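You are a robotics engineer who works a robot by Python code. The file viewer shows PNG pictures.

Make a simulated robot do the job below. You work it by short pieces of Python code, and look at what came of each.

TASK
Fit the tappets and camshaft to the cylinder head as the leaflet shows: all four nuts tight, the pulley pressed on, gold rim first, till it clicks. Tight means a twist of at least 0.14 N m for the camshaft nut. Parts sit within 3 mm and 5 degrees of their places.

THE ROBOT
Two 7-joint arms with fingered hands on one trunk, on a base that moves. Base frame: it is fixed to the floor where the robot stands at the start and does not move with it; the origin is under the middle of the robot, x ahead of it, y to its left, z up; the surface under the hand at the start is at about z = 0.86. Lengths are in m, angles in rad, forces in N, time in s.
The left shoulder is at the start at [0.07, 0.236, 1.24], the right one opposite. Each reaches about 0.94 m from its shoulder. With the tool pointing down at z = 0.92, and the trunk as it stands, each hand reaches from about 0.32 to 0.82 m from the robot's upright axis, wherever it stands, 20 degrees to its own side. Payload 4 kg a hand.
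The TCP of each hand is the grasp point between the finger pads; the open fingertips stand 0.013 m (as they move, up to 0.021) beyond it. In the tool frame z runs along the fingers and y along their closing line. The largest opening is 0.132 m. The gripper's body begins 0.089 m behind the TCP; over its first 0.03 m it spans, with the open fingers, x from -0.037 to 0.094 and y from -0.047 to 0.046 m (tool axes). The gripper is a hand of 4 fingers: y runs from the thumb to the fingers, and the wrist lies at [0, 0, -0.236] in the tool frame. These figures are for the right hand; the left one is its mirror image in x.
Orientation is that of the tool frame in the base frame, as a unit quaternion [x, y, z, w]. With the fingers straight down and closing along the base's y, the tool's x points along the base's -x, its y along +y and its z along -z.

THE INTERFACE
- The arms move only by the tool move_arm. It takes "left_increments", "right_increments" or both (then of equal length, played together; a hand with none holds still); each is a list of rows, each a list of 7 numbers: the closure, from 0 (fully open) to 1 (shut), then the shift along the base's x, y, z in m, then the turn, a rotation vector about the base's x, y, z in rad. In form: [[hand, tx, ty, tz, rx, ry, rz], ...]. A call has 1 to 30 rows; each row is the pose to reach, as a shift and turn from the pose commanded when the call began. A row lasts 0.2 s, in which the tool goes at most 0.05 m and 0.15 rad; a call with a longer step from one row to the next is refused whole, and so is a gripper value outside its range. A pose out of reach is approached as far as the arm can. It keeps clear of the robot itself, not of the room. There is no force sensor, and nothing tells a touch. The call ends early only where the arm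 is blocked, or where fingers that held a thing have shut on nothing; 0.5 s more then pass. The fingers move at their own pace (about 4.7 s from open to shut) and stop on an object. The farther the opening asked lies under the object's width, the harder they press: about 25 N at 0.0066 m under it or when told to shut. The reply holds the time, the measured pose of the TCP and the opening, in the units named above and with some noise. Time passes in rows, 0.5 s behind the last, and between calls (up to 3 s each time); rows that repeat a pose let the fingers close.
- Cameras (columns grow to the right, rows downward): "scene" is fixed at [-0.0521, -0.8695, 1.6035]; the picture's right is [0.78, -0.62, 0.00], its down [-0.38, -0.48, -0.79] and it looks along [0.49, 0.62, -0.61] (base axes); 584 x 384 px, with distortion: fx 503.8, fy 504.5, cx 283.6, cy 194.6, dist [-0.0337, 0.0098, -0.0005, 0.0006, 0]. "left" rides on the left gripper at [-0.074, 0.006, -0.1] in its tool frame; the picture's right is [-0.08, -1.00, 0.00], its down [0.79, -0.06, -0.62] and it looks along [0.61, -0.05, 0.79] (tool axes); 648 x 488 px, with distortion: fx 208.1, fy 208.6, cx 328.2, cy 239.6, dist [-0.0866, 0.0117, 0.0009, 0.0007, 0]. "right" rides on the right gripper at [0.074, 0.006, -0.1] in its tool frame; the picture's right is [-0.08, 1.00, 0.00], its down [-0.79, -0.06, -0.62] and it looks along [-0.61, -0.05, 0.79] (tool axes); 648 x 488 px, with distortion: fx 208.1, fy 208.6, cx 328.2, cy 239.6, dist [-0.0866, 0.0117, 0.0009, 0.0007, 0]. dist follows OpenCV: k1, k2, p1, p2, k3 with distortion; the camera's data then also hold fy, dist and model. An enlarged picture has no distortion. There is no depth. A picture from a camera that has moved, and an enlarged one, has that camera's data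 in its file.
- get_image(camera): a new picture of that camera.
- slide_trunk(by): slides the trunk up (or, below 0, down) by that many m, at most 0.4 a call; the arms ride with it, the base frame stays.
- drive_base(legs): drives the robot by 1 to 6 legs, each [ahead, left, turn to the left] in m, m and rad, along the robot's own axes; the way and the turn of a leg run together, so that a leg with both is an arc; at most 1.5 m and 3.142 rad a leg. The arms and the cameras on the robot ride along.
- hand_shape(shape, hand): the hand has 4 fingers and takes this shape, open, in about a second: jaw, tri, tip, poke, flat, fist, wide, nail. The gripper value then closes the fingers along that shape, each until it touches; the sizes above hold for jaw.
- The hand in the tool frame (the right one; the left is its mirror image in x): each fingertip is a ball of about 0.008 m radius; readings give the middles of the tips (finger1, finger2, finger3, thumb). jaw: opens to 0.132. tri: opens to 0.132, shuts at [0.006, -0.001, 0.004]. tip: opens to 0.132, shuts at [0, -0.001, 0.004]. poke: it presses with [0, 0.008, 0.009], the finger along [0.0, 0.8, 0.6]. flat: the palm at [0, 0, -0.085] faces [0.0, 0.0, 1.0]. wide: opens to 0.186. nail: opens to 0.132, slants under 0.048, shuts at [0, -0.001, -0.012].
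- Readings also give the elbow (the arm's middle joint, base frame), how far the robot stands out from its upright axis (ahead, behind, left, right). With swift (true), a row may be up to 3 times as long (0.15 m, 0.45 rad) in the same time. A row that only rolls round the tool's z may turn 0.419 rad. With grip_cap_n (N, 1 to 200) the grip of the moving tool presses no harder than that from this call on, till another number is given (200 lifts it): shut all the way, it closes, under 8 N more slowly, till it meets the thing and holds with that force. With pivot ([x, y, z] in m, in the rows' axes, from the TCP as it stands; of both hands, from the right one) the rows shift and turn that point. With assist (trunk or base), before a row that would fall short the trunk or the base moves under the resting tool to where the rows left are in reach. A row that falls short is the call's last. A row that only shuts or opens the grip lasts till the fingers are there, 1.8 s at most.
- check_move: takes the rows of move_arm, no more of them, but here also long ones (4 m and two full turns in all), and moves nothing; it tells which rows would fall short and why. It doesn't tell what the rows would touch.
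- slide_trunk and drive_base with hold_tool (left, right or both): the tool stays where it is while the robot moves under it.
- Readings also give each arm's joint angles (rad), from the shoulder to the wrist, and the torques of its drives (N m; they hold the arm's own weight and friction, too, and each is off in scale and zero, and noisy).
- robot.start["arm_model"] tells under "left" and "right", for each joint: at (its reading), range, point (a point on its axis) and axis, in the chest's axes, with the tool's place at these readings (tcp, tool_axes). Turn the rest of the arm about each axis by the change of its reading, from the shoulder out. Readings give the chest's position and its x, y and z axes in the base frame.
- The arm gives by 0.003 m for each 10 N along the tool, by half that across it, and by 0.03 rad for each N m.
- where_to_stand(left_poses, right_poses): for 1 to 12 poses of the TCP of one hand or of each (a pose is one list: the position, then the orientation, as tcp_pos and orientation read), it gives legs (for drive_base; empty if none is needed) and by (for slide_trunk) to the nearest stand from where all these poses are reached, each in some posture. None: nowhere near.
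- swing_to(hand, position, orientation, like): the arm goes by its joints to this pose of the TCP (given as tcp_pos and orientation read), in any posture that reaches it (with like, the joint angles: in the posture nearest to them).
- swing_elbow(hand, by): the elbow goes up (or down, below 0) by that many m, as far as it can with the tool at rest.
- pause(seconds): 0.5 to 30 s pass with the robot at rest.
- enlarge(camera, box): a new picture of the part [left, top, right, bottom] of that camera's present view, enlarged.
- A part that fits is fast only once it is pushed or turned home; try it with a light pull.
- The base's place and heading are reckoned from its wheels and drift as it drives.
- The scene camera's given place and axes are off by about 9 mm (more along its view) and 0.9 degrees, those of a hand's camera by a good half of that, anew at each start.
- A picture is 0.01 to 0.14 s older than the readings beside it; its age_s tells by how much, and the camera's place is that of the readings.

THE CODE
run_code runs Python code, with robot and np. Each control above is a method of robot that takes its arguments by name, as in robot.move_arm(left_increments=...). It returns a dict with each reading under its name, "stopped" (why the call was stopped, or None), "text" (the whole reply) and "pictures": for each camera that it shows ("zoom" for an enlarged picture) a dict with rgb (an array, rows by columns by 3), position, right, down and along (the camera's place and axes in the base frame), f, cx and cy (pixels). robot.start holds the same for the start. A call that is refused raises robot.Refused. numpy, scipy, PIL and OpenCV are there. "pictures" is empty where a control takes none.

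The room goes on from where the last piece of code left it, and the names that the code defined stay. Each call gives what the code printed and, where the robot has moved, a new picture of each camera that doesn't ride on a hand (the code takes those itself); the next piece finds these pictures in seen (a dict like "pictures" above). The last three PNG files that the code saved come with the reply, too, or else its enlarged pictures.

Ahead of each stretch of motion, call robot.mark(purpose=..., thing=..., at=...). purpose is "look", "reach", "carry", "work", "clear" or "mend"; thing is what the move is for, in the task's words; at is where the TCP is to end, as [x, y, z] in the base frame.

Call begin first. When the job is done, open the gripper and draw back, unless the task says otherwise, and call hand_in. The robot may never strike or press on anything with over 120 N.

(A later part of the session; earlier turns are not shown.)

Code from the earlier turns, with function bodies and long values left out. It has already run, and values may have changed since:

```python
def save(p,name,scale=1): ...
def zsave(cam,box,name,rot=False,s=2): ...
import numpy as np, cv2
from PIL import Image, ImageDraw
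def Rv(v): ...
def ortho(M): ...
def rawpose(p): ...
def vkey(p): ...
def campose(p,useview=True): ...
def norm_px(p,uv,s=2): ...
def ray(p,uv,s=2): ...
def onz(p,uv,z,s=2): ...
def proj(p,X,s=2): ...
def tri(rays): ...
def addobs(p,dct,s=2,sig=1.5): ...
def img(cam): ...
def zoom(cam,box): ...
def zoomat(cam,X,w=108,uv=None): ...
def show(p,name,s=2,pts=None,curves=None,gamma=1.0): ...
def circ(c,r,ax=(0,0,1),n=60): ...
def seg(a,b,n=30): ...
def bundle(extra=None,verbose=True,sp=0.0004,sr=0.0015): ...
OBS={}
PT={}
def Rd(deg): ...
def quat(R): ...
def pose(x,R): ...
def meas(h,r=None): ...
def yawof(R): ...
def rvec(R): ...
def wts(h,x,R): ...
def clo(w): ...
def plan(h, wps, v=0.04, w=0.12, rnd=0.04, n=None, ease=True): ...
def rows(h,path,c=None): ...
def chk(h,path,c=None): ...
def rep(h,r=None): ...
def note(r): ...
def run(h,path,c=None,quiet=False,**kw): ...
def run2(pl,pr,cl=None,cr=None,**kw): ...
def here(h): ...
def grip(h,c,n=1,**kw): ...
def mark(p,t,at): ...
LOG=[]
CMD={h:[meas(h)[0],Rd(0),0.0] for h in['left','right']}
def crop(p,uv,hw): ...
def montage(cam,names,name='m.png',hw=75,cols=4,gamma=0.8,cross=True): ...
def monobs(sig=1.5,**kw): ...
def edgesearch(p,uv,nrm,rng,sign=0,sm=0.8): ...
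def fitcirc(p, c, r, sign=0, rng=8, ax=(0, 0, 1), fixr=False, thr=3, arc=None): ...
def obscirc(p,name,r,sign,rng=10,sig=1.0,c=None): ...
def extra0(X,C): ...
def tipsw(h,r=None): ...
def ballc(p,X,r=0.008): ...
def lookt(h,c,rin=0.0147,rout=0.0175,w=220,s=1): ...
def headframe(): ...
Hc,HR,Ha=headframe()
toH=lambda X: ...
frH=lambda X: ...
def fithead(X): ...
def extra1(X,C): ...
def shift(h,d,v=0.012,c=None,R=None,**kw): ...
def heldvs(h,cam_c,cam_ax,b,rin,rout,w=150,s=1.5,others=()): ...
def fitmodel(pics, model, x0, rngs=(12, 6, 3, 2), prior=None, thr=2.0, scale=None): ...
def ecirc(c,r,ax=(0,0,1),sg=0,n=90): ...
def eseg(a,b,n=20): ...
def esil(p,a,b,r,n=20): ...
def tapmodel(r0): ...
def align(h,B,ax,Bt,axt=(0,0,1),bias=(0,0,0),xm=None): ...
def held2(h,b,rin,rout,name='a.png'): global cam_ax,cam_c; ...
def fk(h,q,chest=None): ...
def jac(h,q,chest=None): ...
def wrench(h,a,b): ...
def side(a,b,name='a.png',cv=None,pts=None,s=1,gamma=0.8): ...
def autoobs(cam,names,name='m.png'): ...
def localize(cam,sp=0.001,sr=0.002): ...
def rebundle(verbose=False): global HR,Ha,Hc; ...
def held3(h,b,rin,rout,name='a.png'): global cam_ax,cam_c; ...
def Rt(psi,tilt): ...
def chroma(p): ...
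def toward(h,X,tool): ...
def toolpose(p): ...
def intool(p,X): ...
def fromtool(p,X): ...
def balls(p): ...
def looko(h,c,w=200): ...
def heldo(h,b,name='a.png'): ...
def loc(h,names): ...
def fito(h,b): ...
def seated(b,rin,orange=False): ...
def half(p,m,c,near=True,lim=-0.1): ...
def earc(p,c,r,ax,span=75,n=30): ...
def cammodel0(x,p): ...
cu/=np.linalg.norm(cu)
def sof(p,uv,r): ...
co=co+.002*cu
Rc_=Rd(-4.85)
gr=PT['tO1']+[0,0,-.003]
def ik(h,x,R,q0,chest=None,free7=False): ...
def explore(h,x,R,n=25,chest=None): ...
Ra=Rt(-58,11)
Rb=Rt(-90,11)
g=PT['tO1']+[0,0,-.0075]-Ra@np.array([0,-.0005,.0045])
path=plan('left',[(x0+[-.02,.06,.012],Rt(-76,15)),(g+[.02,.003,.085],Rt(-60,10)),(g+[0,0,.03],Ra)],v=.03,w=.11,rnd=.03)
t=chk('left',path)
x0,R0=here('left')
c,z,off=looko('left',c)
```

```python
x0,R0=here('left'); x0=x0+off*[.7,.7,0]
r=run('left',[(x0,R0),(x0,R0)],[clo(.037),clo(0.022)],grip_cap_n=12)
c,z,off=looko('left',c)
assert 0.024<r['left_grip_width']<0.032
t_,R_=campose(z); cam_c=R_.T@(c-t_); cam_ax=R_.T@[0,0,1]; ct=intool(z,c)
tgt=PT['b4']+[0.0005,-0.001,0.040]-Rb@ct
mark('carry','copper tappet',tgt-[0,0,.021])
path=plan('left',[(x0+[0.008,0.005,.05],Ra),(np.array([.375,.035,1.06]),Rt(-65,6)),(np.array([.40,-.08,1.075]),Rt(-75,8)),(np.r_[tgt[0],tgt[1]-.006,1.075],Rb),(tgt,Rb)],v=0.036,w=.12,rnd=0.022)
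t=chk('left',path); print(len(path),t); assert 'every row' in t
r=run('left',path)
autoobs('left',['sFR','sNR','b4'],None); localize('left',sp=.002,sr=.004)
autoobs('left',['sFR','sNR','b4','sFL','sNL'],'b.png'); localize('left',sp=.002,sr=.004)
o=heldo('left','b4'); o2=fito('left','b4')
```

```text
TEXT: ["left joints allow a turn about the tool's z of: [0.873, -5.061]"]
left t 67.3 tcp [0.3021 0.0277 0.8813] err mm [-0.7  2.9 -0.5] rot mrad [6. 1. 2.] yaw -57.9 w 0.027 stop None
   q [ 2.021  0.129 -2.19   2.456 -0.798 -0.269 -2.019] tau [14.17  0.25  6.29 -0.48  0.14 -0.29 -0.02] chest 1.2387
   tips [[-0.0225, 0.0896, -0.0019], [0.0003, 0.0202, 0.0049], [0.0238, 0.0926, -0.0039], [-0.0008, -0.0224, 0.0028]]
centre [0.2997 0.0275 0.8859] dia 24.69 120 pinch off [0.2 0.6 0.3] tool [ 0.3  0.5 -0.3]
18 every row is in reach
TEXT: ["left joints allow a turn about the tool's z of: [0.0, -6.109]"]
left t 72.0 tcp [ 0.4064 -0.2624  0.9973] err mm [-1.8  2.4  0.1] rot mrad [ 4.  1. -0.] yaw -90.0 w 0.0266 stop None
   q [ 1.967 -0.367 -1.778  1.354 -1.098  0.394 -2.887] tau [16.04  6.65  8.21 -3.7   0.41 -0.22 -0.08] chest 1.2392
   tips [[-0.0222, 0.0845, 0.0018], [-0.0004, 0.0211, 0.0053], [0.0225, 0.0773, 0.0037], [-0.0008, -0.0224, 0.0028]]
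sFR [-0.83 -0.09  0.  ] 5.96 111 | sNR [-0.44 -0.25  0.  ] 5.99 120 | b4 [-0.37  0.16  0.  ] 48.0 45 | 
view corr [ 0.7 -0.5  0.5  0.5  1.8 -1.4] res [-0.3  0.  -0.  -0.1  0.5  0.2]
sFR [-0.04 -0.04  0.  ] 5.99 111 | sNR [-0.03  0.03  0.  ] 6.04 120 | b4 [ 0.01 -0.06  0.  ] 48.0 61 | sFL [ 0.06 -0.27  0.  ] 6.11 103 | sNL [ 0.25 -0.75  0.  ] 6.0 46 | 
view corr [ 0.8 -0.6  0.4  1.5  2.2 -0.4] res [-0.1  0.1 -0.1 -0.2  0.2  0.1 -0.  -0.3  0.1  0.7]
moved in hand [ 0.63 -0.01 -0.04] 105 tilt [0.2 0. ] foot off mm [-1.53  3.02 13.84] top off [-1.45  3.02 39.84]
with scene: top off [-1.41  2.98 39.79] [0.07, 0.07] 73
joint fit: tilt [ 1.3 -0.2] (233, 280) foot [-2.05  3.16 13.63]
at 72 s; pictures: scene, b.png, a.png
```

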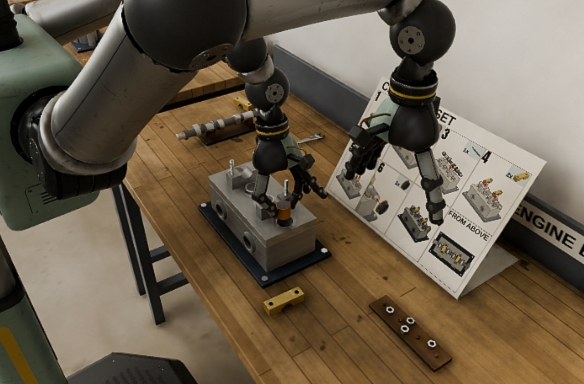

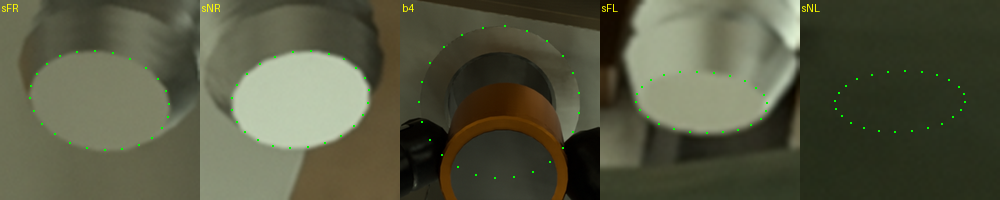

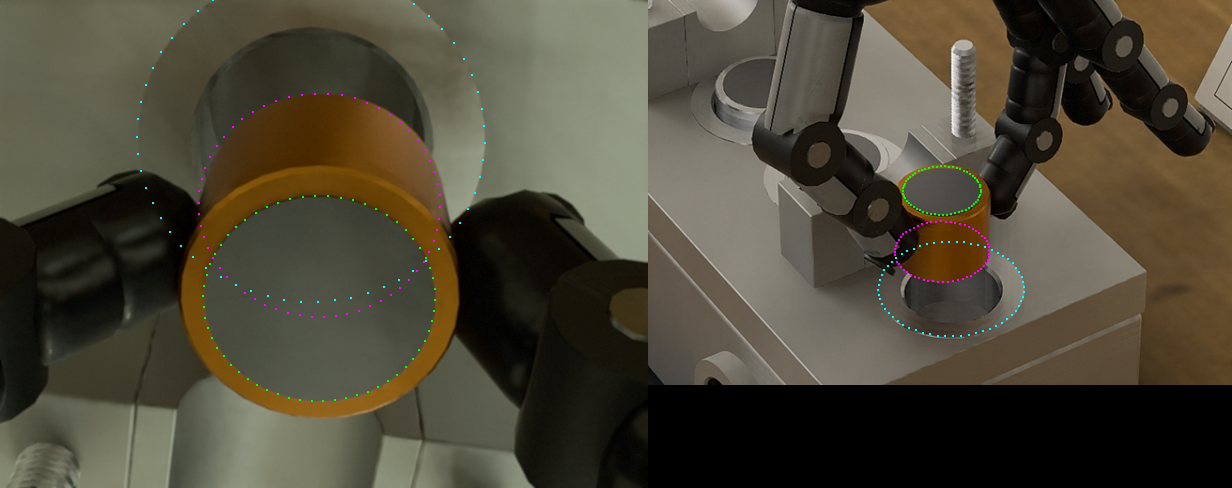

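```python
OBS.pop((vkey(img('left')),'sNL'),None)
x0,R0=here('left'); d=HR@np.array([-o2[0],-o2[1],0])
r=run('left',[(x0+d*a+[0,0,-dz],R0) for a,dz in((.7,.004),(1,.009),(1,.012),(1,.0125))])
loc('left',['sFR','sNR','b4'])
o=heldo('left','b4'); o2=fito('left','b4')
```

```text
TEXT: ["left joints allow a turn about the tool's z of: [0.0, -6.109]"]
left t 73.0 tcp [ 0.4093 -0.2672  0.9853] err mm [-0.7  0.9  0.6] rot mrad [ 2.  3. -0.] yaw -90.0 w 0.0266 stop None
   q [ 1.948 -0.386 -1.801  1.328 -1.082  0.387 -2.896] tau [15.6   4.91  7.96 -3.71  0.46 -0.22 -0.09] chest 1.2392
   tips [[-0.0222, 0.0845, 0.0018], [-0.0004, 0.0211, 0.0053], [0.0225, 0.0773, 0.0037], [-0.0008, -0.0224, 0.0028]]
view corr [-0.   0.6 -0.  -0.1 -0.3  0.2] res [ 0.1  0.  -0.1  0.  -0.  -0.1]
moved in hand [ 0.63 -0.04  0.  ] 101 tilt [0.2 0. ] foot off mm [ 1.58 -0.98  2.76] top off [ 1.66 -0.96 28.76]
with scene: top off [ 1.72 -1.18 29.03] [0.08, 0.08] 78
joint fit: tilt [1.5 0.2] (227, 270) foot [ 1.02 -1.11  2.75]
at 73 s; pictures: scene, a.png
```

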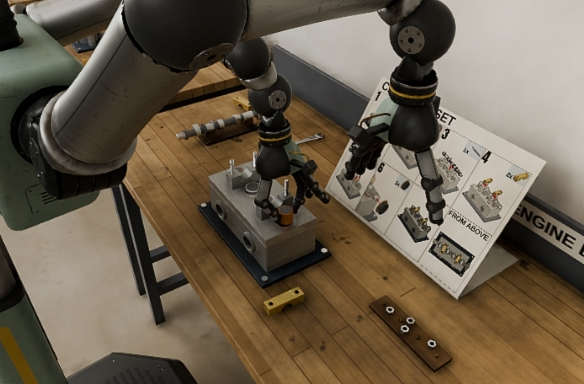

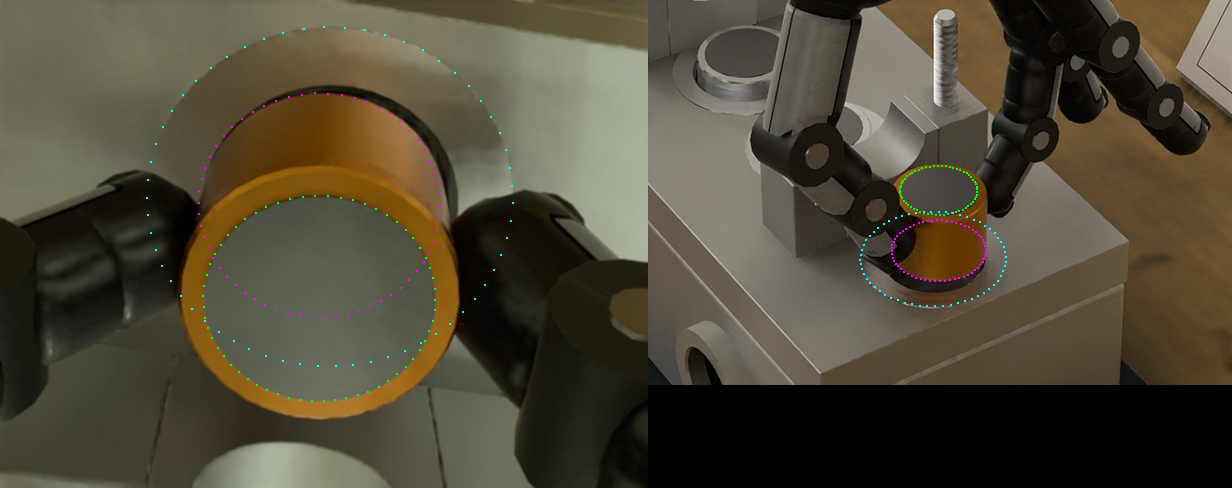

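```python
x0,R0=here('left'); d=HR@np.array([-o2[0],-o2[1],0])
r=run('left',[(x0+d+[0,0,-dz],R0) for dz in(.0007,.0022,.0035)])
loc('left',['sFR','sNR','b4'])
o=heldo('left','b4'); o2=fito('left','b4')
if np.hypot(*o2[:2])<.0009:
    x0,R0=here('left'); d=HR@np.array([-o2[0],-o2[1],0])
    r=run('left',[(x0+d+[0,0,-dz],R0) for dz in(.0005,.002,.0045,.0065)])
    loc('left',['sFR','sNR','b4'])
    o=heldo('left','b4'); o2=fito('left','b4')
```

```text
TEXT: ["left joints allow a turn about the tool's z of: [0.0, -6.109]"]
left t 74.0 tcp [ 0.4082 -0.2671  0.9806] err mm [-0.9 -0.2 -0.6] rot mrad [ 4.  1. -0.] yaw -90.0 w 0.0266 stop None
   q [ 1.941 -0.382 -1.803  1.34  -1.079  0.377 -2.89 ] tau [15.74  6.43  7.47 -3.56  0.45 -0.16 -0.08] chest 1.2392
   tips [[-0.0222, 0.0845, 0.0018], [-0.0004, 0.0211, 0.0053], [0.0225, 0.0773, 0.0037], [-0.0008, -0.0224, 0.0028]]
view corr [ 0.7 -0.1 -0.3  0.1 -0.7  0.1] res [-0.1  0.   0.1 -0.1 -0.   0.1]
moved in hand [ 0.64 -0.01 -0.05] 101 tilt [0. 0.] foot off mm [ 0.3   0.02 -1.29] top off [ 0.31  0.04 24.71]
with scene: top off [ 0.35 -0.13 24.98] [0.03, 0.03] 75
joint fit: tilt [1.7 0.3] (222, 269) foot [-0.42 -0.14 -1.29]
TEXT: ["left joints allow a turn about the tool's z of: [0.0, -6.109]"]
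left t 75.0 tcp [ 0.4084 -0.264   0.9761] err mm [-1.1  2.8  1.4] rot mrad [ 2.  3. -0.] yaw -90.0 w 0.0265 stop None
   q [ 1.93  -0.38  -1.812  1.344 -1.07   0.368 -2.89 ] tau [16.19  5.81  7.27 -4.11 -0.06 -0.34 -0.03] chest 1.2392
   tips [[-0.0222, 0.0845, 0.0018], [-0.0004, 0.0211, 0.0053], [0.0225, 0.0773, 0.0037], [-0.0008, -0.0224, 0.0028]]
view corr [ 0.3 -0.4  0.4  0.8 -0.  -0.1] res [-0.1 -0.1  0.2  0.  -0.1  0.2]
moved in hand [ 0.52  0.53 -0.79] 55 tilt [0.2 0.1] foot off mm [ 0.46  1.59 -8.02] top off [ 0.54  1.63 17.98]
with scene: top off [ 0.69  1.29 18.17] [0.25, 0.25] 63
joint fit: tilt [1.3 2. ] (204, 269) foot [ 0.12  0.31 -7.33]
at 75 s; pictures: scene, a.png
```

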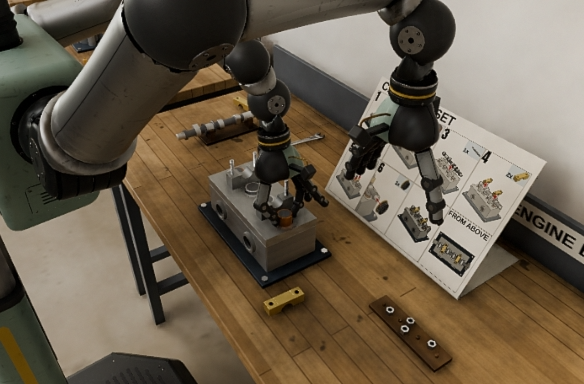

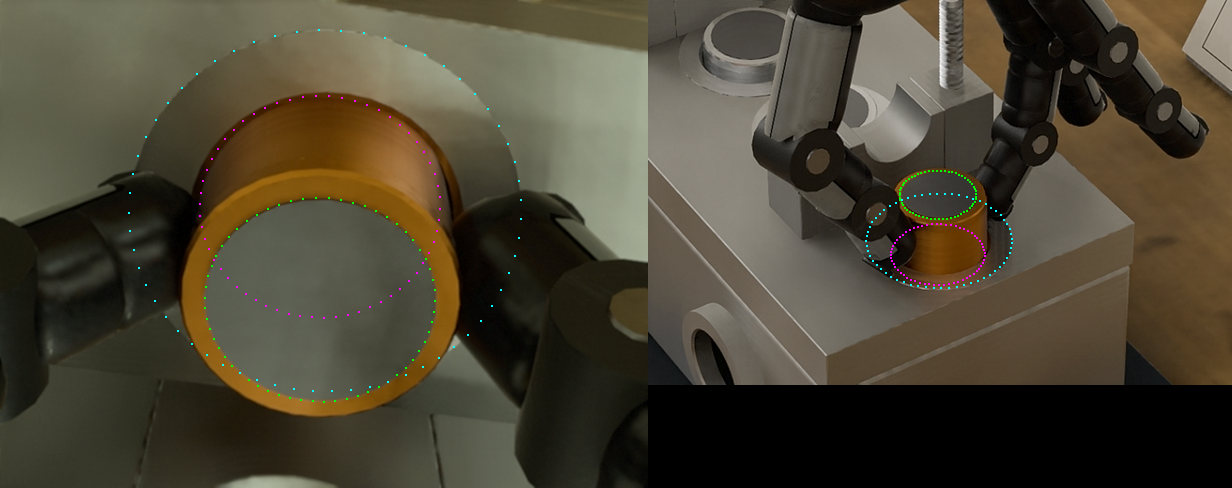

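```python
x0,R0=here('left'); mark('clear','copper tappet',x0+[0,0,.085])
r=run('left',[(x0+[0,-.0005,0],R0),(x0+[0,-0.001,.008],R0),(x0+[0,-0.001,.035],R0),(x0+[0,0.002,.066],Rt(-88,11)),(x0+[0.002,0.012,.085],Rt(-84,11))],clo(0.048))
zs=seated('b4',.0125,True); show(zs,'a.png',1)
```

```text
TEXT: ["left joints allow a turn about the tool's z of: [0.175, -5.934]"]
left t 77.5 tcp [ 0.412  -0.2524  1.0599] err mm [0.5 2.4 0.2] rot mrad [-1.  2.  0.] yaw -84.0 w 0.0486 stop None
   q [ 2.103 -0.321 -1.726  1.382 -1.124  0.494 -2.77 ] tau [14.93  7.06  7.4  -4.42  0.32 -0.03 -0.13] chest 1.2394
   tips [[-0.0224, 0.1025, -0.0122], [0.0, 0.032, 0.0051], [0.0228, 0.1038, -0.0118], [0.0003, -0.0343, 0.003]]
b4 height 8.199252100770327 [0.07, 0.07] 115
at 78 s; pictures: scene, a.png
```

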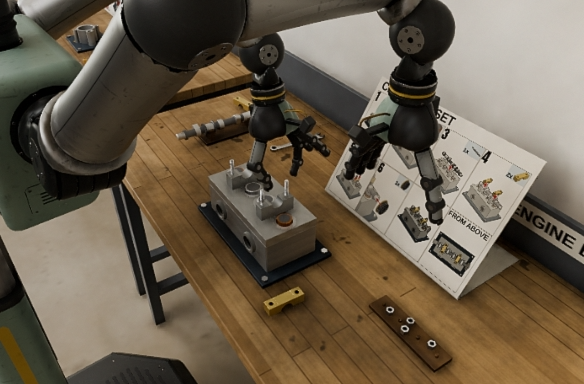

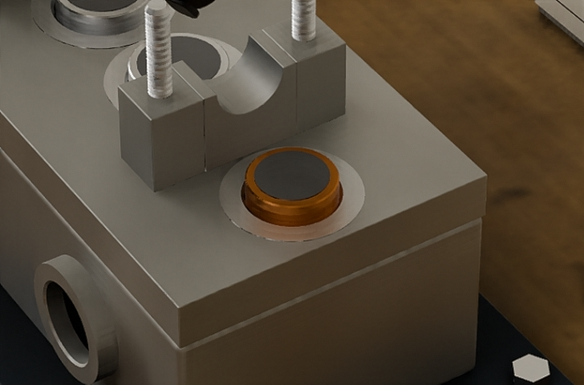

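```python
x0,R0=here('left'); gl=co+[0.0007,-.001,.0015]
mark('reach','camshaft',gl)
r=robot.hand_shape(shape='jaw',hand='left'); note(r); CMD['left'][2]=0
path=plan('left',[(np.array([.47,-.06,1.075]),Rt(-55,6)),(gl+[-.005,-.01,.12],Rt(-8,0)),(gl+[0,0,.045],Rc_)],v=.044,w=.125)
t=chk('left',path); print(len(path),t); assert 'every row' in t
r=run('left',path,clo(.062))
p=img('left'); show(p,'a.png',2,curves=[circ(co+s*cu,r_,cu,40) for s,r_ in[(-.158,.008),(-.0465,.017),(.047,.0128),(.077,.0128),(.112,.01)]],gamma=.8)
```

```text
15 every row is in reach
TEXT: ["left joints allow a turn about the tool's z of: [0.873, -5.411]"]
left t 82.1 tcp [0.5914 0.2399 0.9461] err mm [-1.5  2.1  1.5] rot mrad [-2.  2. -1.] yaw -4.9 w 0.0621 stop None
   q [ 1.958  0.569 -2.152  1.538 -1.213  0.335 -2.295] tau [20.72 -1.99  8.12 -2.32 -0.11 -0.15 -0.07] chest 1.2392
   tips [[-0.0227, 0.0395, 0.0045], [-0.0007, 0.0391, 0.0047], [0.0227, 0.0393, 0.0062], [0.0004, -0.0409, 0.0043]]
at 82 s; pictures: scene, a.png
```

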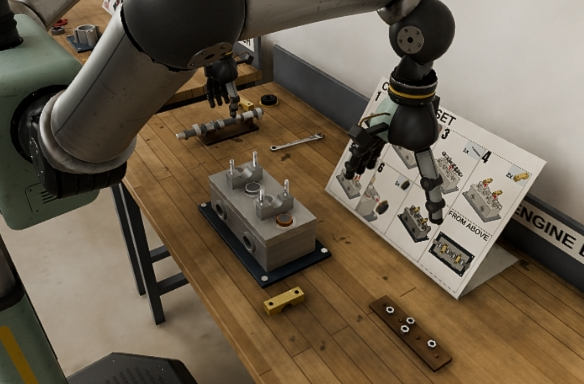

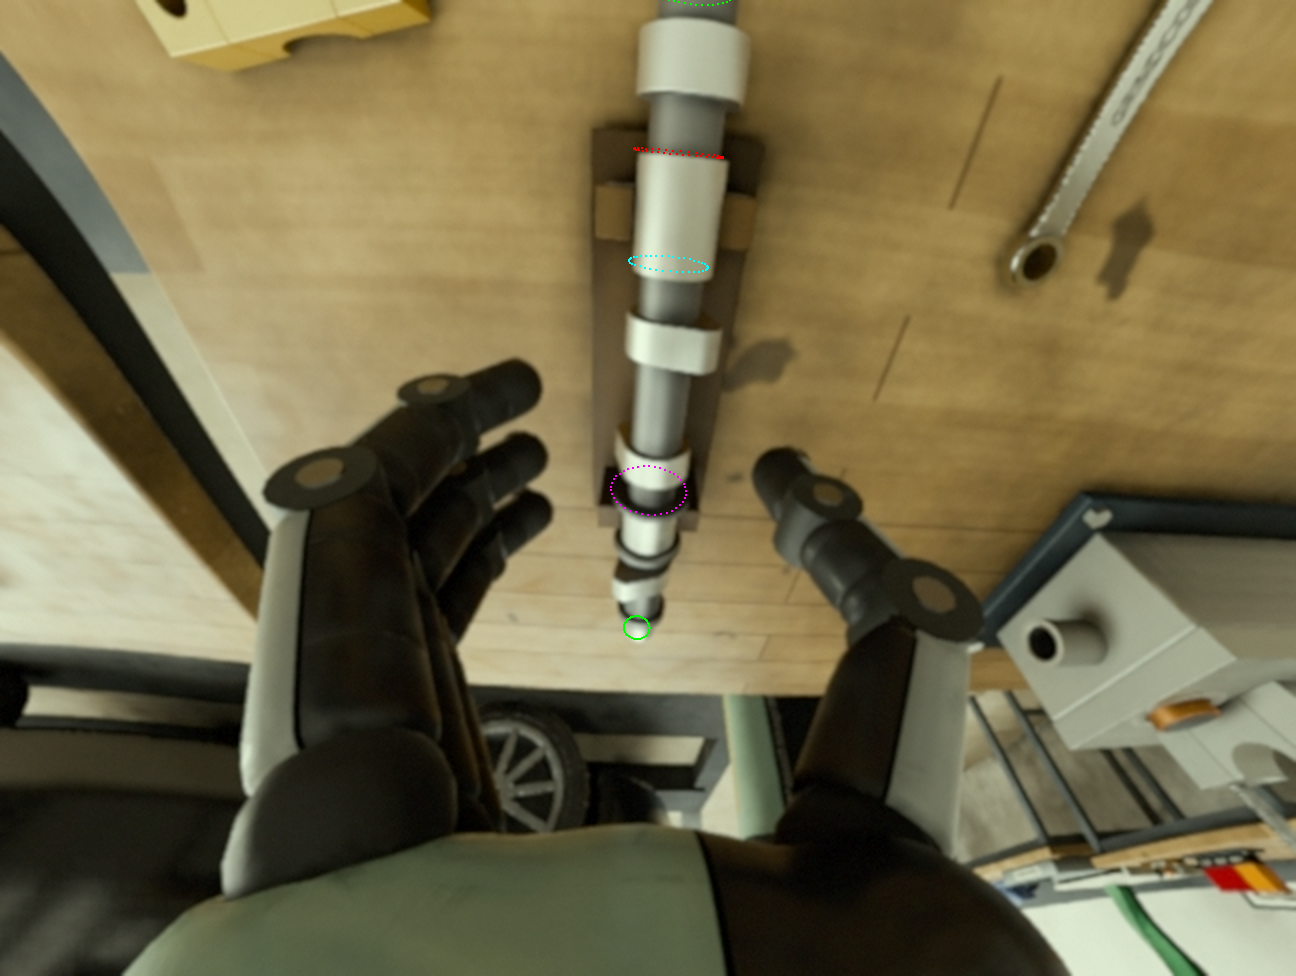

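```python
SH=dict(rs=.010,rj=.013,rf=.017,rn=.009,rc=.014,j0=.047,j1=.077,f1=-.0465,f2=-.0495,f3=-.0745,f4=-.0775,c1=-.132,c2=-.137,ne=-.158)
def cammodel(o,u,S,p):
    m=[]
    segs=[(.035,.044,'rs'),(.05,.074,'rj'),(.08,.089,'rs')]
    if p['cam']=='scene':
        segs+=[(-.155,-.141,'rn'),(-.128,-.109,'rs')]
        m+=[earc(p,o+S['j0']*u,S['rj'],u,50),earc(p,o+S['j1']*u,S['rj'],u,50),earc(p,o+S['f1']*u,S['rf'],u,70),earc(p,o+S['f3']*u,S['rf'],u,70),earc(p,o+S['f2']*u,S['rj'],u,50),earc(p,o+S['f4']*u,S['rf'],u,130),earc(p,o+S['c2']*u,S['rn'],u,70),earc(p,o+S['c2']*u,S['rc'],u,140),ecirc(o+S['ne']*u,S['rn']-.001,u,0,30)]
    else:
        segs+=[(.004,.012,'rs')]
        m+=[earc(p,o+S['j0']*u,S['rj'],u,70),earc(p,o+S['j1']*u,S['rj'],u,60),earc(p,o+S['f2']*u,S['rf'],u,60),earc(p,o+S['f3']*u,S['rj'],u,60),earc(p,o+S['f4']*u,S['rf'],u,70)]
    for a,b,r in segs: m+=esil(p,o+a*u,o+b*u,S[r],15)
    return m
def uof(x): u=np.array([np.cos(x[0])*np.cos(x[1]),np.sin(x[0])*np.cos(x[1]),np.sin(x[1])]); return u
z1=zoomat('left',co+.06*cu,190); z2=zoomat('left',co-.05*cu,130); zs=zoomat('scene',co-.03*cu,105); zs['rs']=.4
ks=list(SH); s0=np.array([SH[k] for k in ks])
def mdl(x,p): return cammodel(x[:3]+(x[5:8] if p['cam']!='scene' else 0),uof(x[3:5]),dict(zip(ks,x[8:])),p)
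x,k=fitmodel([z1,z2,zs],mdl,np.r_[co,np.radians(-4.85),0,-.001,-.0013,0,s0],rngs=(10,6,3,2),prior=lambda x:np.r_[x[5:8]/.0015,(x[8:]-s0)/.0015,(x[8+ks.index('f2')]+x[8+ks.index('f3')]+.124)/.00005,x[4]/.002])
print(x[:8],k,{a:round(float(b)*1000,2) for a,b in zip(ks,x[8:])})
M=Image.new('RGB',(1296,488+384))
for i,p in enumerate([z1,z2,zs]): M.paste(show(p,None,1,curves=[m[0][::2] for m in mdl(x,p)],gamma=.7),(648*(i%2),488*(i//2)))
xcam=x
# pedestal R
zp=zoomat('scene',frH([0,-.062,.03]),97)
def ped(x,p):
    y0,y1,h,r,w=x; a=np.radians(np.linspace(12,168,30))
    return [eseg(frH([-w,y0,.003]),frH([-w,y0,h-.003])),eseg(frH([-w,y1,.003]),frH([-w,y1,h-.003])),eseg(frH([w,y0,.003]),frH([w,y0,h-.003])),eseg(frH([.02,y0,h]),frH([.036,y0,h])),eseg(frH([-.02,y0,h]),frH([-.036,y0,h])),eseg(frH([-w,y0+.002,h]),frH([-w,y1-.002,h])),eseg(frH([-.036,y0,0]),frH([-.01,y0,0])),eseg(frH([-w,y0+.002,0]),frH([-w,y1-.002,0])),(frH(np.c_[r*np.cos(a),a*0+y0,h-r*np.sin(a)]),np.c_[np.sin(a),a*0,np.cos(a)]@HR.T,0)]
xp,k=fitmodel([zp],ped,[-.073,-.051,.031,.013,.038],rngs=(4,3,2),thr=.7); print(xp,k)
M.paste(show(zp,None,1,curves=[m[0][::2] for m in ped(xp,zp)],gamma=.7),(648,488)); M.save('a.png')
```

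```text
[ 0.5918  0.2375  0.8989 -0.0834 -0.0003  0.     -0.0003 -0.0006] (731, 800) {'rs': 10.12, 'rj': 12.66, 'rf': 16.83, 'rn': 9.0, 'rc': 13.96, 'j0': 44.81, 'j1': 76.12, 'f1': -47.44, 'f2': -48.39, 'f3': -75.61, 'f4': -80.42, 'c1': -132.0, 'c2': -137.28, 'ne': -159.23}
[-0.0726 -0.0513  0.0303  0.0127  0.0379] (181, 189)
at 82 s; pictures: a.png
```

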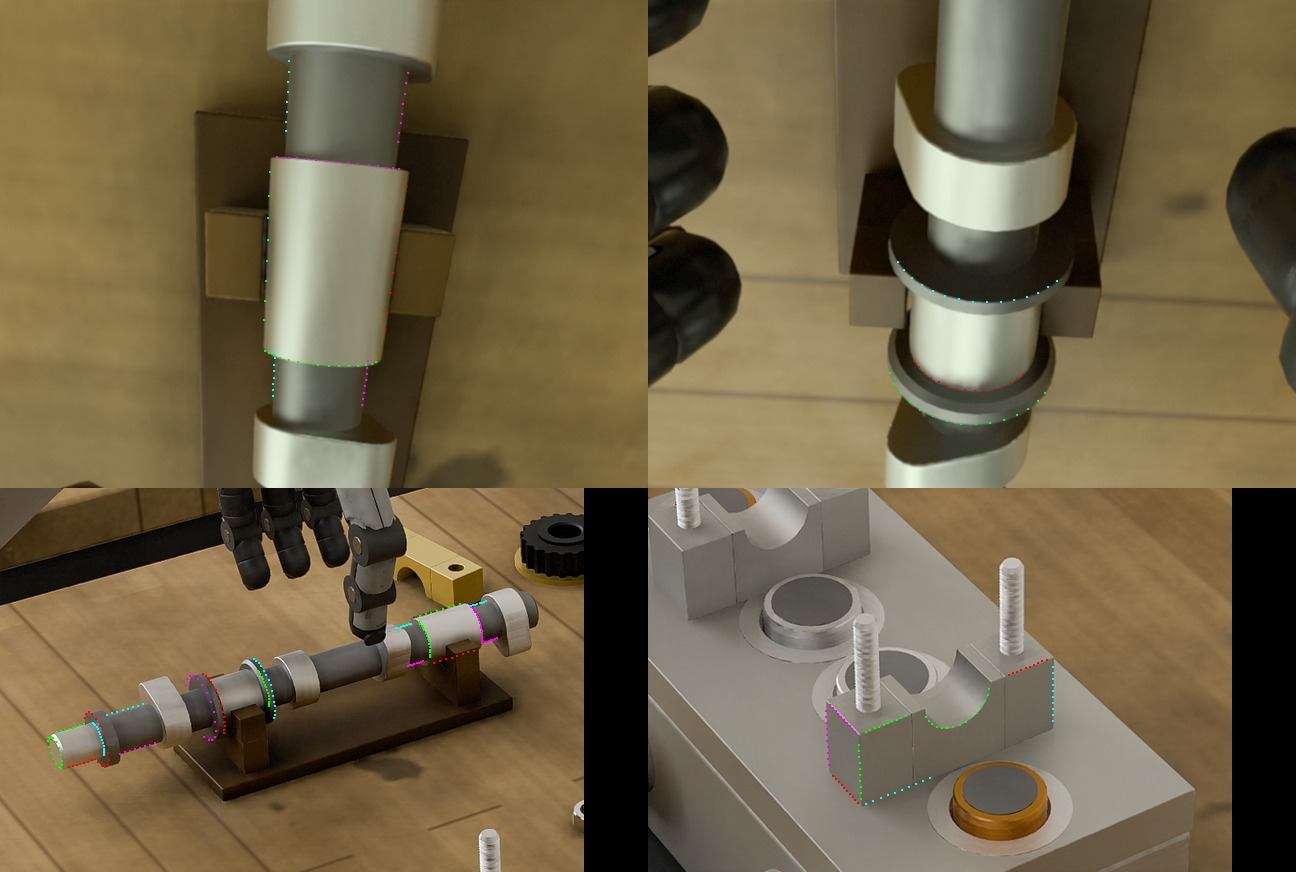

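```python
SH=dict(rs=.0101,rj=.0126,rf=.017,rn=.009,rc=.014,j0=.0463,j1=.0777,f1=-.0462,f2=-.050,f3=-.074,f4=-.078,c1=-.131,c2=-.136,ne=-.158)
cu=uof(xcam[3:5]); co=xcam[:3]-.0015*cu
off=co+xcam[5:8]-fromtool(z1,[0,-.0005,.002]); print(off)
x0,R0=here('left')
r=run('left',[(x0+off*[a,a,b],R0) for a,b in[(.5,.2),(.9,.55),(1,.85),(1,1)]],clo(0.046))
def fitcam(o,u,h='left',name='a.png',usescene=True,soff=.0015):
    pics=[]
    if h: pics+=[zoomat(h,o+.058*u,250),zoomat(h,o-.05*u,150)]
    if usescene:
        zs=zoomat('scene',o-.04*u,130); zs['rs']=.5; pics.append(zs)
    def mdl(x,p): return cammodel(x[:3]+(x[5:8] if p['cam']!='scene' else 0),uof(x[3:5]),SH,p)
    x,k=fitmodel(pics,mdl,np.r_[o,np.arctan2(u[1],u[0]),np.arcsin(u[2]),0,0,0],rngs=(14,8,4,2),prior=lambda x:x[5:8]/soff)
    M=Image.new('RGB',(sum(p['rgb'].shape[1] for p in pics),488)); a=0
    for p in pics: M.paste(show(p,None,1,curves=[m[0][::2] for m in mdl(x,p)],gamma=.7),(a,0)); a+=p['rgb'].shape[1]
    M.save(name); print('cam',x[:3],np.degrees(x[3:5]),'view off',x[5:8]*1000,k)
    return x[:3],uof(x[3:5]),x[5:8],pics
o,u,vo,pics=fitcam(co,cu); print(intool(pics[0],o+vo))
```

```text
[ 0.0016 -0.0031 -0.0465]
TEXT: ["left joints allow a turn about the tool's z of: [0.873, -5.411]"]
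left t 83.2 tcp [0.5962 0.2352 0.8979] err mm [ 1.7  0.5 -0.2] rot mrad [-2.  2. -1.] yaw -4.9 w 0.0454 stop None
   q [ 1.868  0.546 -2.164  1.499 -1.148  0.281 -2.292] tau [20.17 -0.95  8.17 -2.69  0.04 -0.09  0.  ] chest 1.2392
   tips [[-0.023, 0.0305, 0.0045], [0.0003, 0.031, 0.0047], [0.0231, 0.0317, 0.0055], [0.0007, -0.0321, 0.004]]
cam [0.5915 0.2395 0.8977] [-4.8891  0.0229] view off [-1.3894 -1.5059  0.4001] (488, 609)
[0.0019 0.001  0.0021]
at 83 s; pictures: scene, a.png
```

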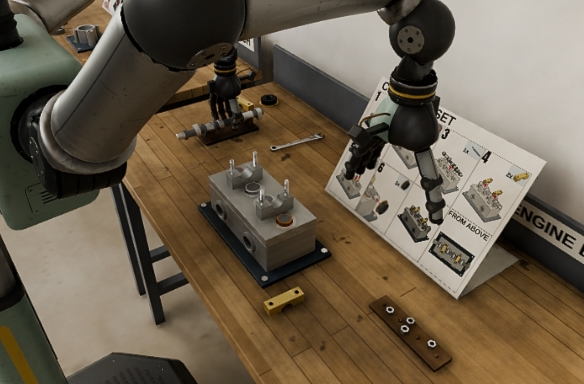

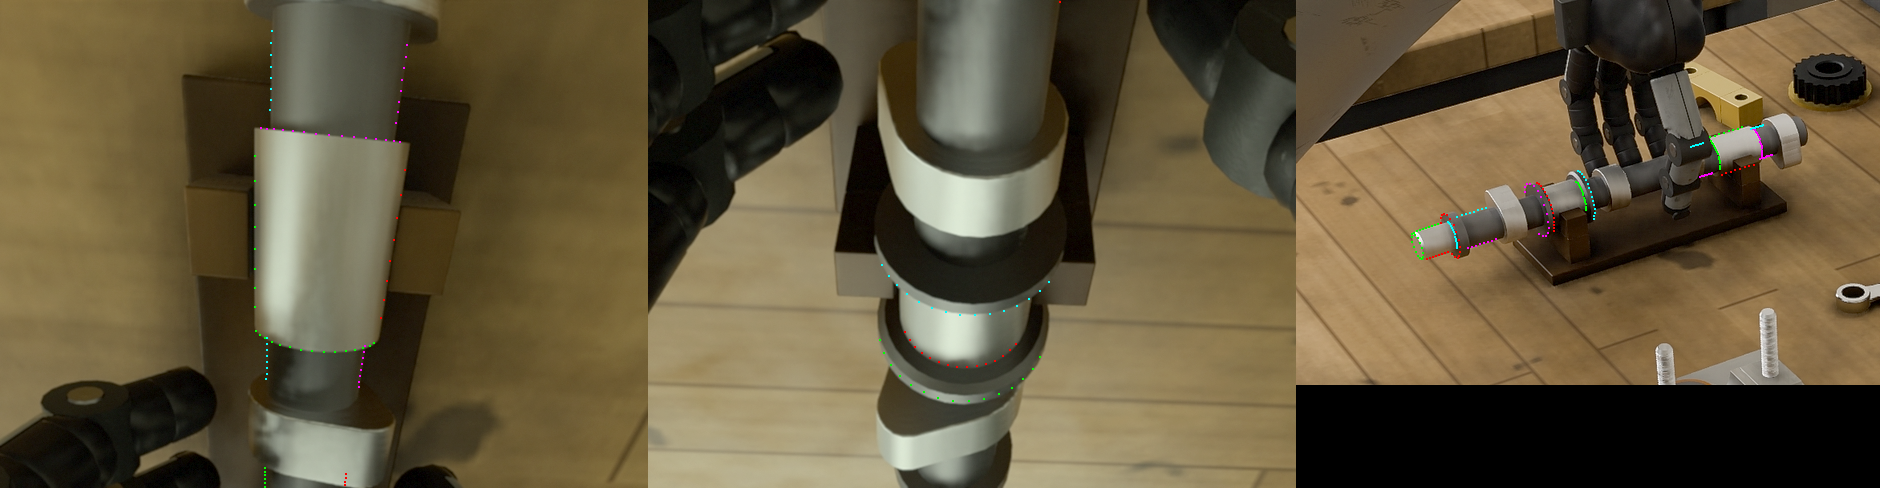

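```python
x0,R0=here('left'); x0=x0+R0@np.array([.0016,.0026,0])
r=run('left',[(x0,R0),(x0,R0)],[clo(.042),1.0],grip_cap_n=25)
o,u,vo,pics=fitcam(o,u); ot=intool(pics[0],o+vo); ut=u@toolpose(pics[0])[1]; print(ot,ut)
```

```text
TEXT: ["left joints allow a turn about the tool's z of: [0.873, -5.411]"]
left t 86.3 tcp [0.5919 0.2391 0.8969] err mm [-1.2  1.7 -1.2] rot mrad [-2.  4. -1.] yaw -4.9 w 0.0195 stop None
   q [ 1.868  0.559 -2.166  1.51  -1.148  0.278 -2.292] tau [23.29 -2.25  9.39 -3.89 -0.12 -0.19 -0.08] chest 1.239
   tips [[-0.022, 0.0159, 0.0046], [-0.0002, 0.0139, 0.0048], [0.0224, 0.0199, 0.0057], [-0.0001, -0.0175, 0.0032]]
cam [0.5911 0.24   0.8982] [-4.6771 -0.0494] view off [-0.0994 -1.4589  0.6105] (499, 623)
[-0.0002 -0.0013  0.0002] [-1.      0.0052 -0.0046]
at 86 s; pictures: scene, a.png
```

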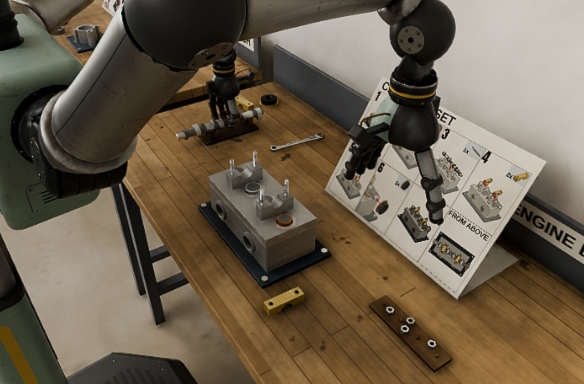

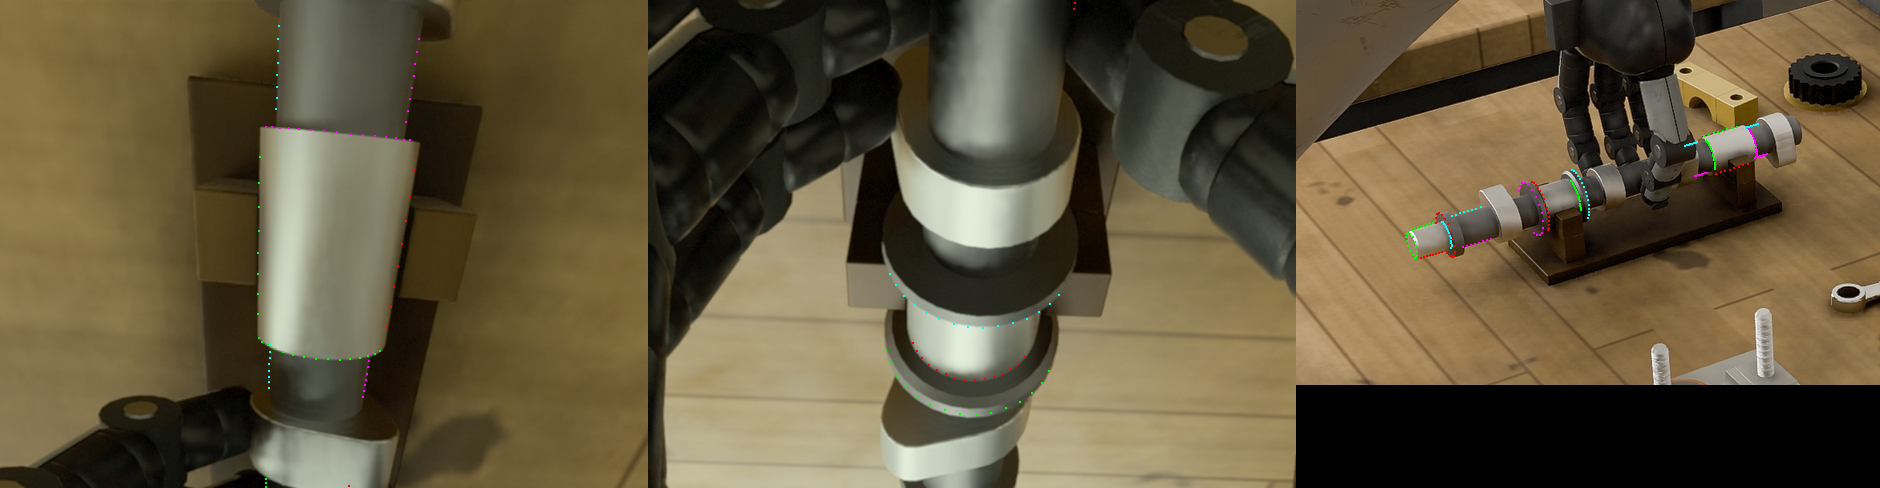

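```python
x0,R0=here('left'); mark('carry','camshaft',frH([0,0,.031]))
r=run('left',[(x0+[0,0,dz],R0) for dz in(.004,.014,.03,.05)])
p=img('left'); o,u,vo,pics=fitcam(fromtool(p,ot),toolpose(p)[1]@ut); ot=intool(pics[0],o+vo); ut=u@toolpose(pics[0])[1]; print(ot,ut)
```

```text
TEXT: ["left joints allow a turn about the tool's z of: [0.873, -5.411]"]
left t 88.1 tcp [0.5909 0.2378 0.9479] err mm [-2.2  0.4 -0.2] rot mrad [-2.  4. -1.] yaw -4.9 w 0.0171 stop None
   q [ 1.957  0.569 -2.136  1.539 -1.229  0.333 -2.295] tau [24.26 -3.21 10.53 -4.01  0.09  0.02 -0.09] chest 1.2391
   tips [[-0.0226, 0.0123, 0.0037], [0.0, 0.0138, 0.0045], [0.0227, 0.0173, 0.0041], [0.0002, -0.0161, 0.001]]
cam [0.5935 0.2403 0.9489] [-5.0336 -0.4722] view off [-5.9991 -0.9023  1.5733] (102, 159)
[ 0.001  -0.0002  0.0003] [-1.     -0.0002  0.0041]
at 88 s; pictures: scene, a.png
```

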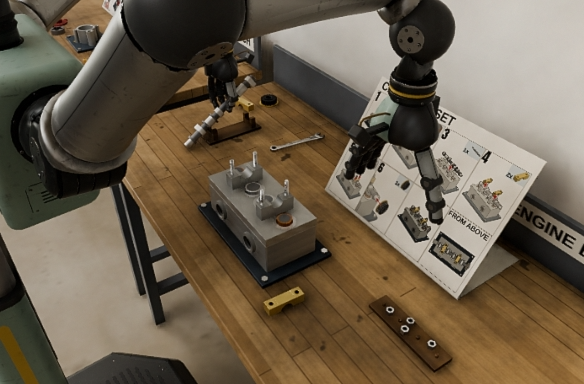

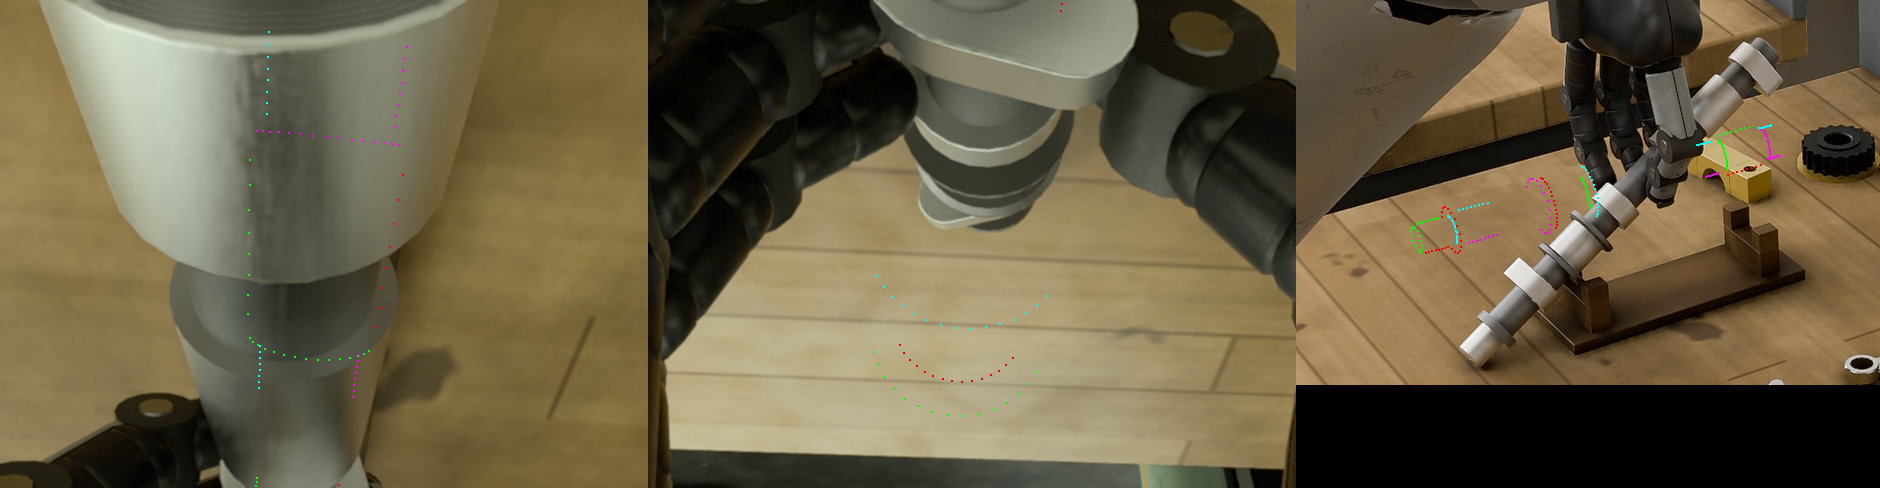

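```python
zs=zoomat('scene',[.56,.243,.925],130)
p=img('left'); o=fromtool(p,[0,-.001,.001])
best=None
for pt in (28,30,32,34):
  for yw in(-5,-8,-2):
    x,k=fitmodel([zs],lambda x,p:cammodel(x[:3],uof(x[3:5]),SH,p),np.r_[o,np.radians([yw,pt])],rngs=(8,4,2),prior=lambda x:(x[:3]-o)/.001)
    if best is None or k[0]>best[1][0]: best=(x,k)
x,k=best; u=uof(x[3:5]); print(x[:3],np.degrees(x[3:5]),k,'nose',x[:3]-.158*u)
show(zs,'a.png',2,curves=[m[0][::3] for m in cammodel(x[:3],u,SH,zs)],gamma=.7)
show(p,'b.png',1.5,curves=[circ(x[:3]+s*u,r_,u,30) for s,r_ in[(-.131,.014),(-.046,.017),(.0777,.0126)]],gamma=.7)
print(wrench('left',LOG[-4],LOG[-1]))
```

```text
[0.5879 0.2418 0.9488] [-0.4951 31.4291] (339, 381) nose [0.4531 0.243  0.8665]
[-4.88  1.23 -7.5  -0.29 -1.35  0.02]
at 88 s; pictures: a.png, b.png
```

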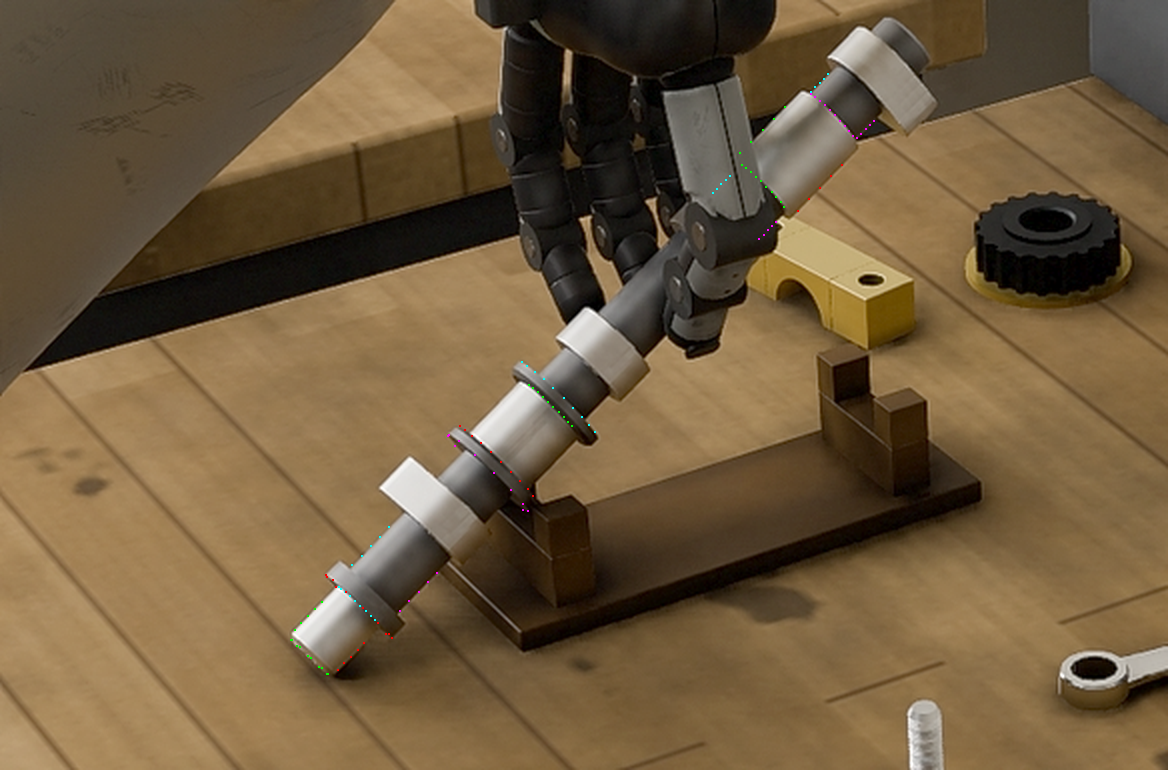

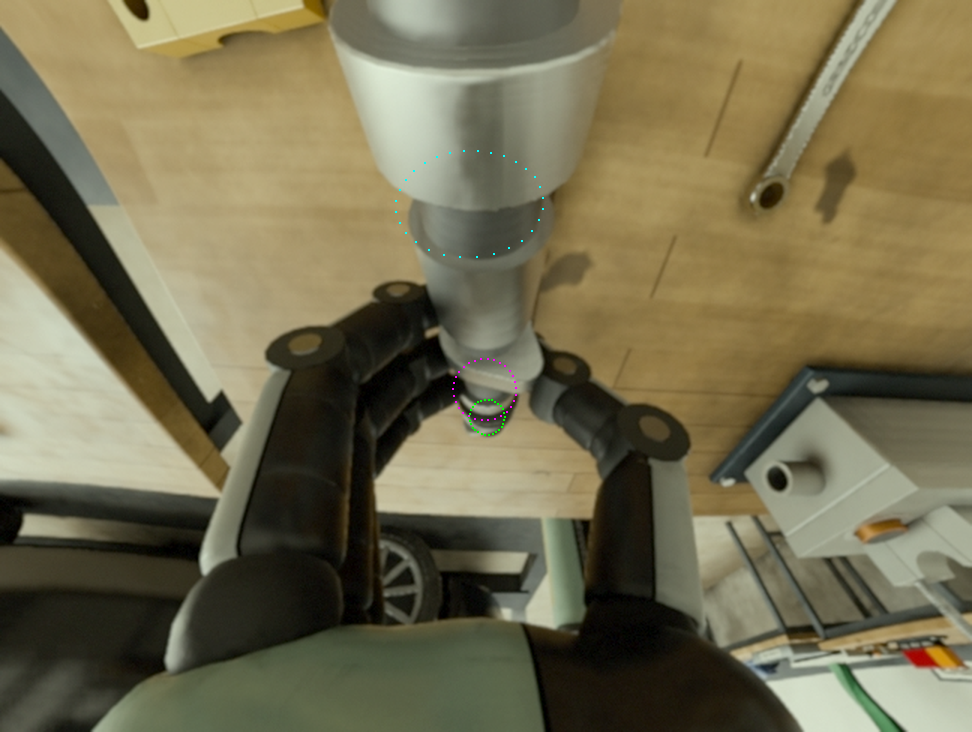

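```python
za=zoomat('left',None,150,uv=(321,145)); zb=zoomat('left',None,108,uv=(324,270))
def pr(x):
    u=uof(x[3:5]); return np.r_[(proj(p,x[:3]+.0777*u,1.5)-[481,211])/.3,(x[2]-.158*u[2]-.8672)/.0002,(proj(p,x[:3]-.046*u,1.5)[0]-487)/.3]
x2,k=fitmodel([zs],lambda x,p:cammodel(x[:3],uof(x[3:5]),SH,p),x,rngs=(4,3,2),prior=pr); u=uof(x2[3:5]); print(x2[:3],np.degrees(x2[3:5]),k,pr(x2))
for s in(-.158,-.062,0,.062): print(s,(x2[:3]+s*u-np.array([.5913,.2397,.898]))@HR)
side(za,zb,cv=[circ(x2[:3]+s*u,r_,u,30) for s,r_ in[(-.131,.014),(-.046,.017),(.0777,.0126)]])
```

```text
[0.587  0.2402 0.9499] [-0.6963 31.5616] (338, 394) [ -0.8065 -16.5014   0.0149   1.9242]
-0.158 [-0.1386 -0.0096 -0.0308]
-0.062 [-0.057  -0.0037  0.0195]
0 [-0.0043  0.0001  0.0519]
0.062 [0.0484 0.0039 0.0844]
at 88 s; pictures: a.png
```

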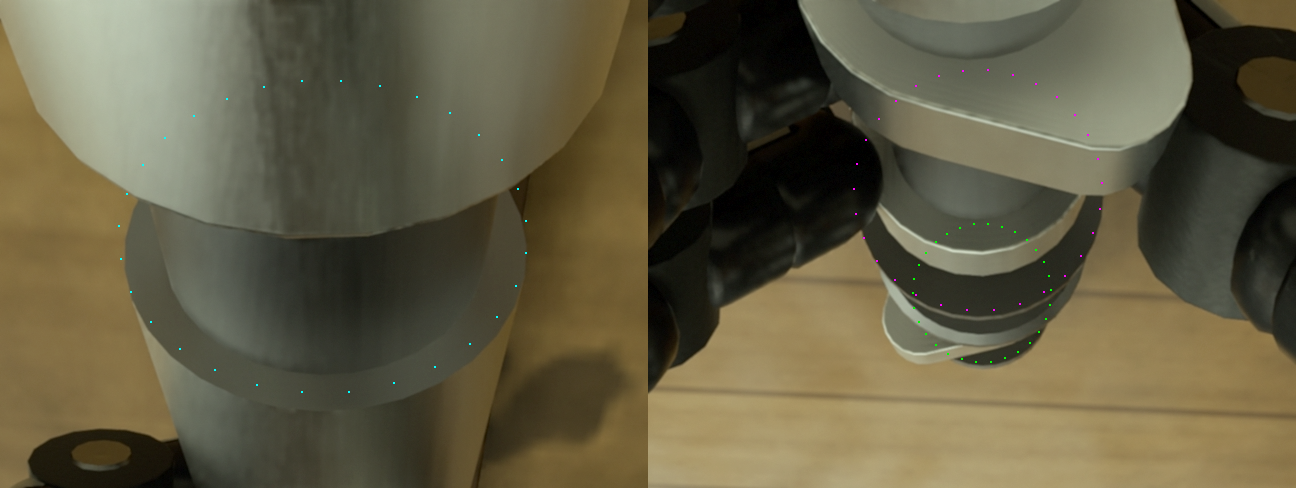

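```python
x0,R0=here('left'); xg=x0-[0,0,.05]; mark('mend','camshaft',xg)
r=run('left',[(x0+HR@np.array(d),R0) for d in([0,0,-.004],[-.001,0.0003,-.01],[-.002,0.0006,-.015],[-.0025,0.0008,-.018])])
def camfit2(pitches,yaws=(-5,-2)):
    p=img('left'); o=fromtool(p,[0.002,-.001,.001]); zs=zoomat('scene',o-[.03,0,.015],130); best=None
    for pt in pitches:
      for yw in yaws:
        x,k=fitmodel([zs],lambda x,p:cammodel(x[:3],uof(x[3:5]),SH,p),np.r_[o,np.radians([yw,pt])],rngs=(8,4,2),prior=lambda x:(x[:3]-o)/[.003,.0007,.001])
        if best is None or k[0]>best[1][0]: best=(x,k)
    x,k=best; u=uof(x[3:5]); print(x[:3],np.degrees(x[3:5]),k)
    for s in(-.158,-.062,0,.062): print(s,(x[:3]+s*u-np.array([.5913,.2397,.898]))@HR)
    side(p,zs,cv=[circ(x[:3]+s*u,r_,u,30) for s,r_ in[(-.131,.014),(-.046,.017),(.0777,.0126)]],s=1.4,gamma=.7); return x
x=camfit2((21,23,25))
```

```text
TEXT: ["left joints allow a turn about the tool's z of: [0.873, -5.411]"]
left t 89.3 tcp [0.5881 0.2397 0.9297] err mm [-2.6  1.3 -0.4] rot mrad [-3. 12. -3.] yaw -5.0 w 0.0168 stop None
   q [ 1.923  0.569 -2.145  1.531 -1.208  0.318 -2.299] tau [22.89 -2.68  9.03 -3.37  0.05 -0.11 -0.04] chest 1.2391
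   tips [[-0.0229, 0.0128, 0.0057], [0.0004, 0.0133, 0.0047], [0.0227, 0.0173, 0.0041], [0.0002, -0.0161, 0.001]]
[0.5863 0.2431 0.9308] [ 0.9876 23.9046] (346, 392)
-0.158 [-0.149  -0.0117 -0.0313]
-0.062 [-0.0617 -0.0028  0.0076]
0 [-0.0053  0.0029  0.0328]
0.062 [0.0511 0.0087 0.0579]
at 89 s; pictures: scene, a.png
```

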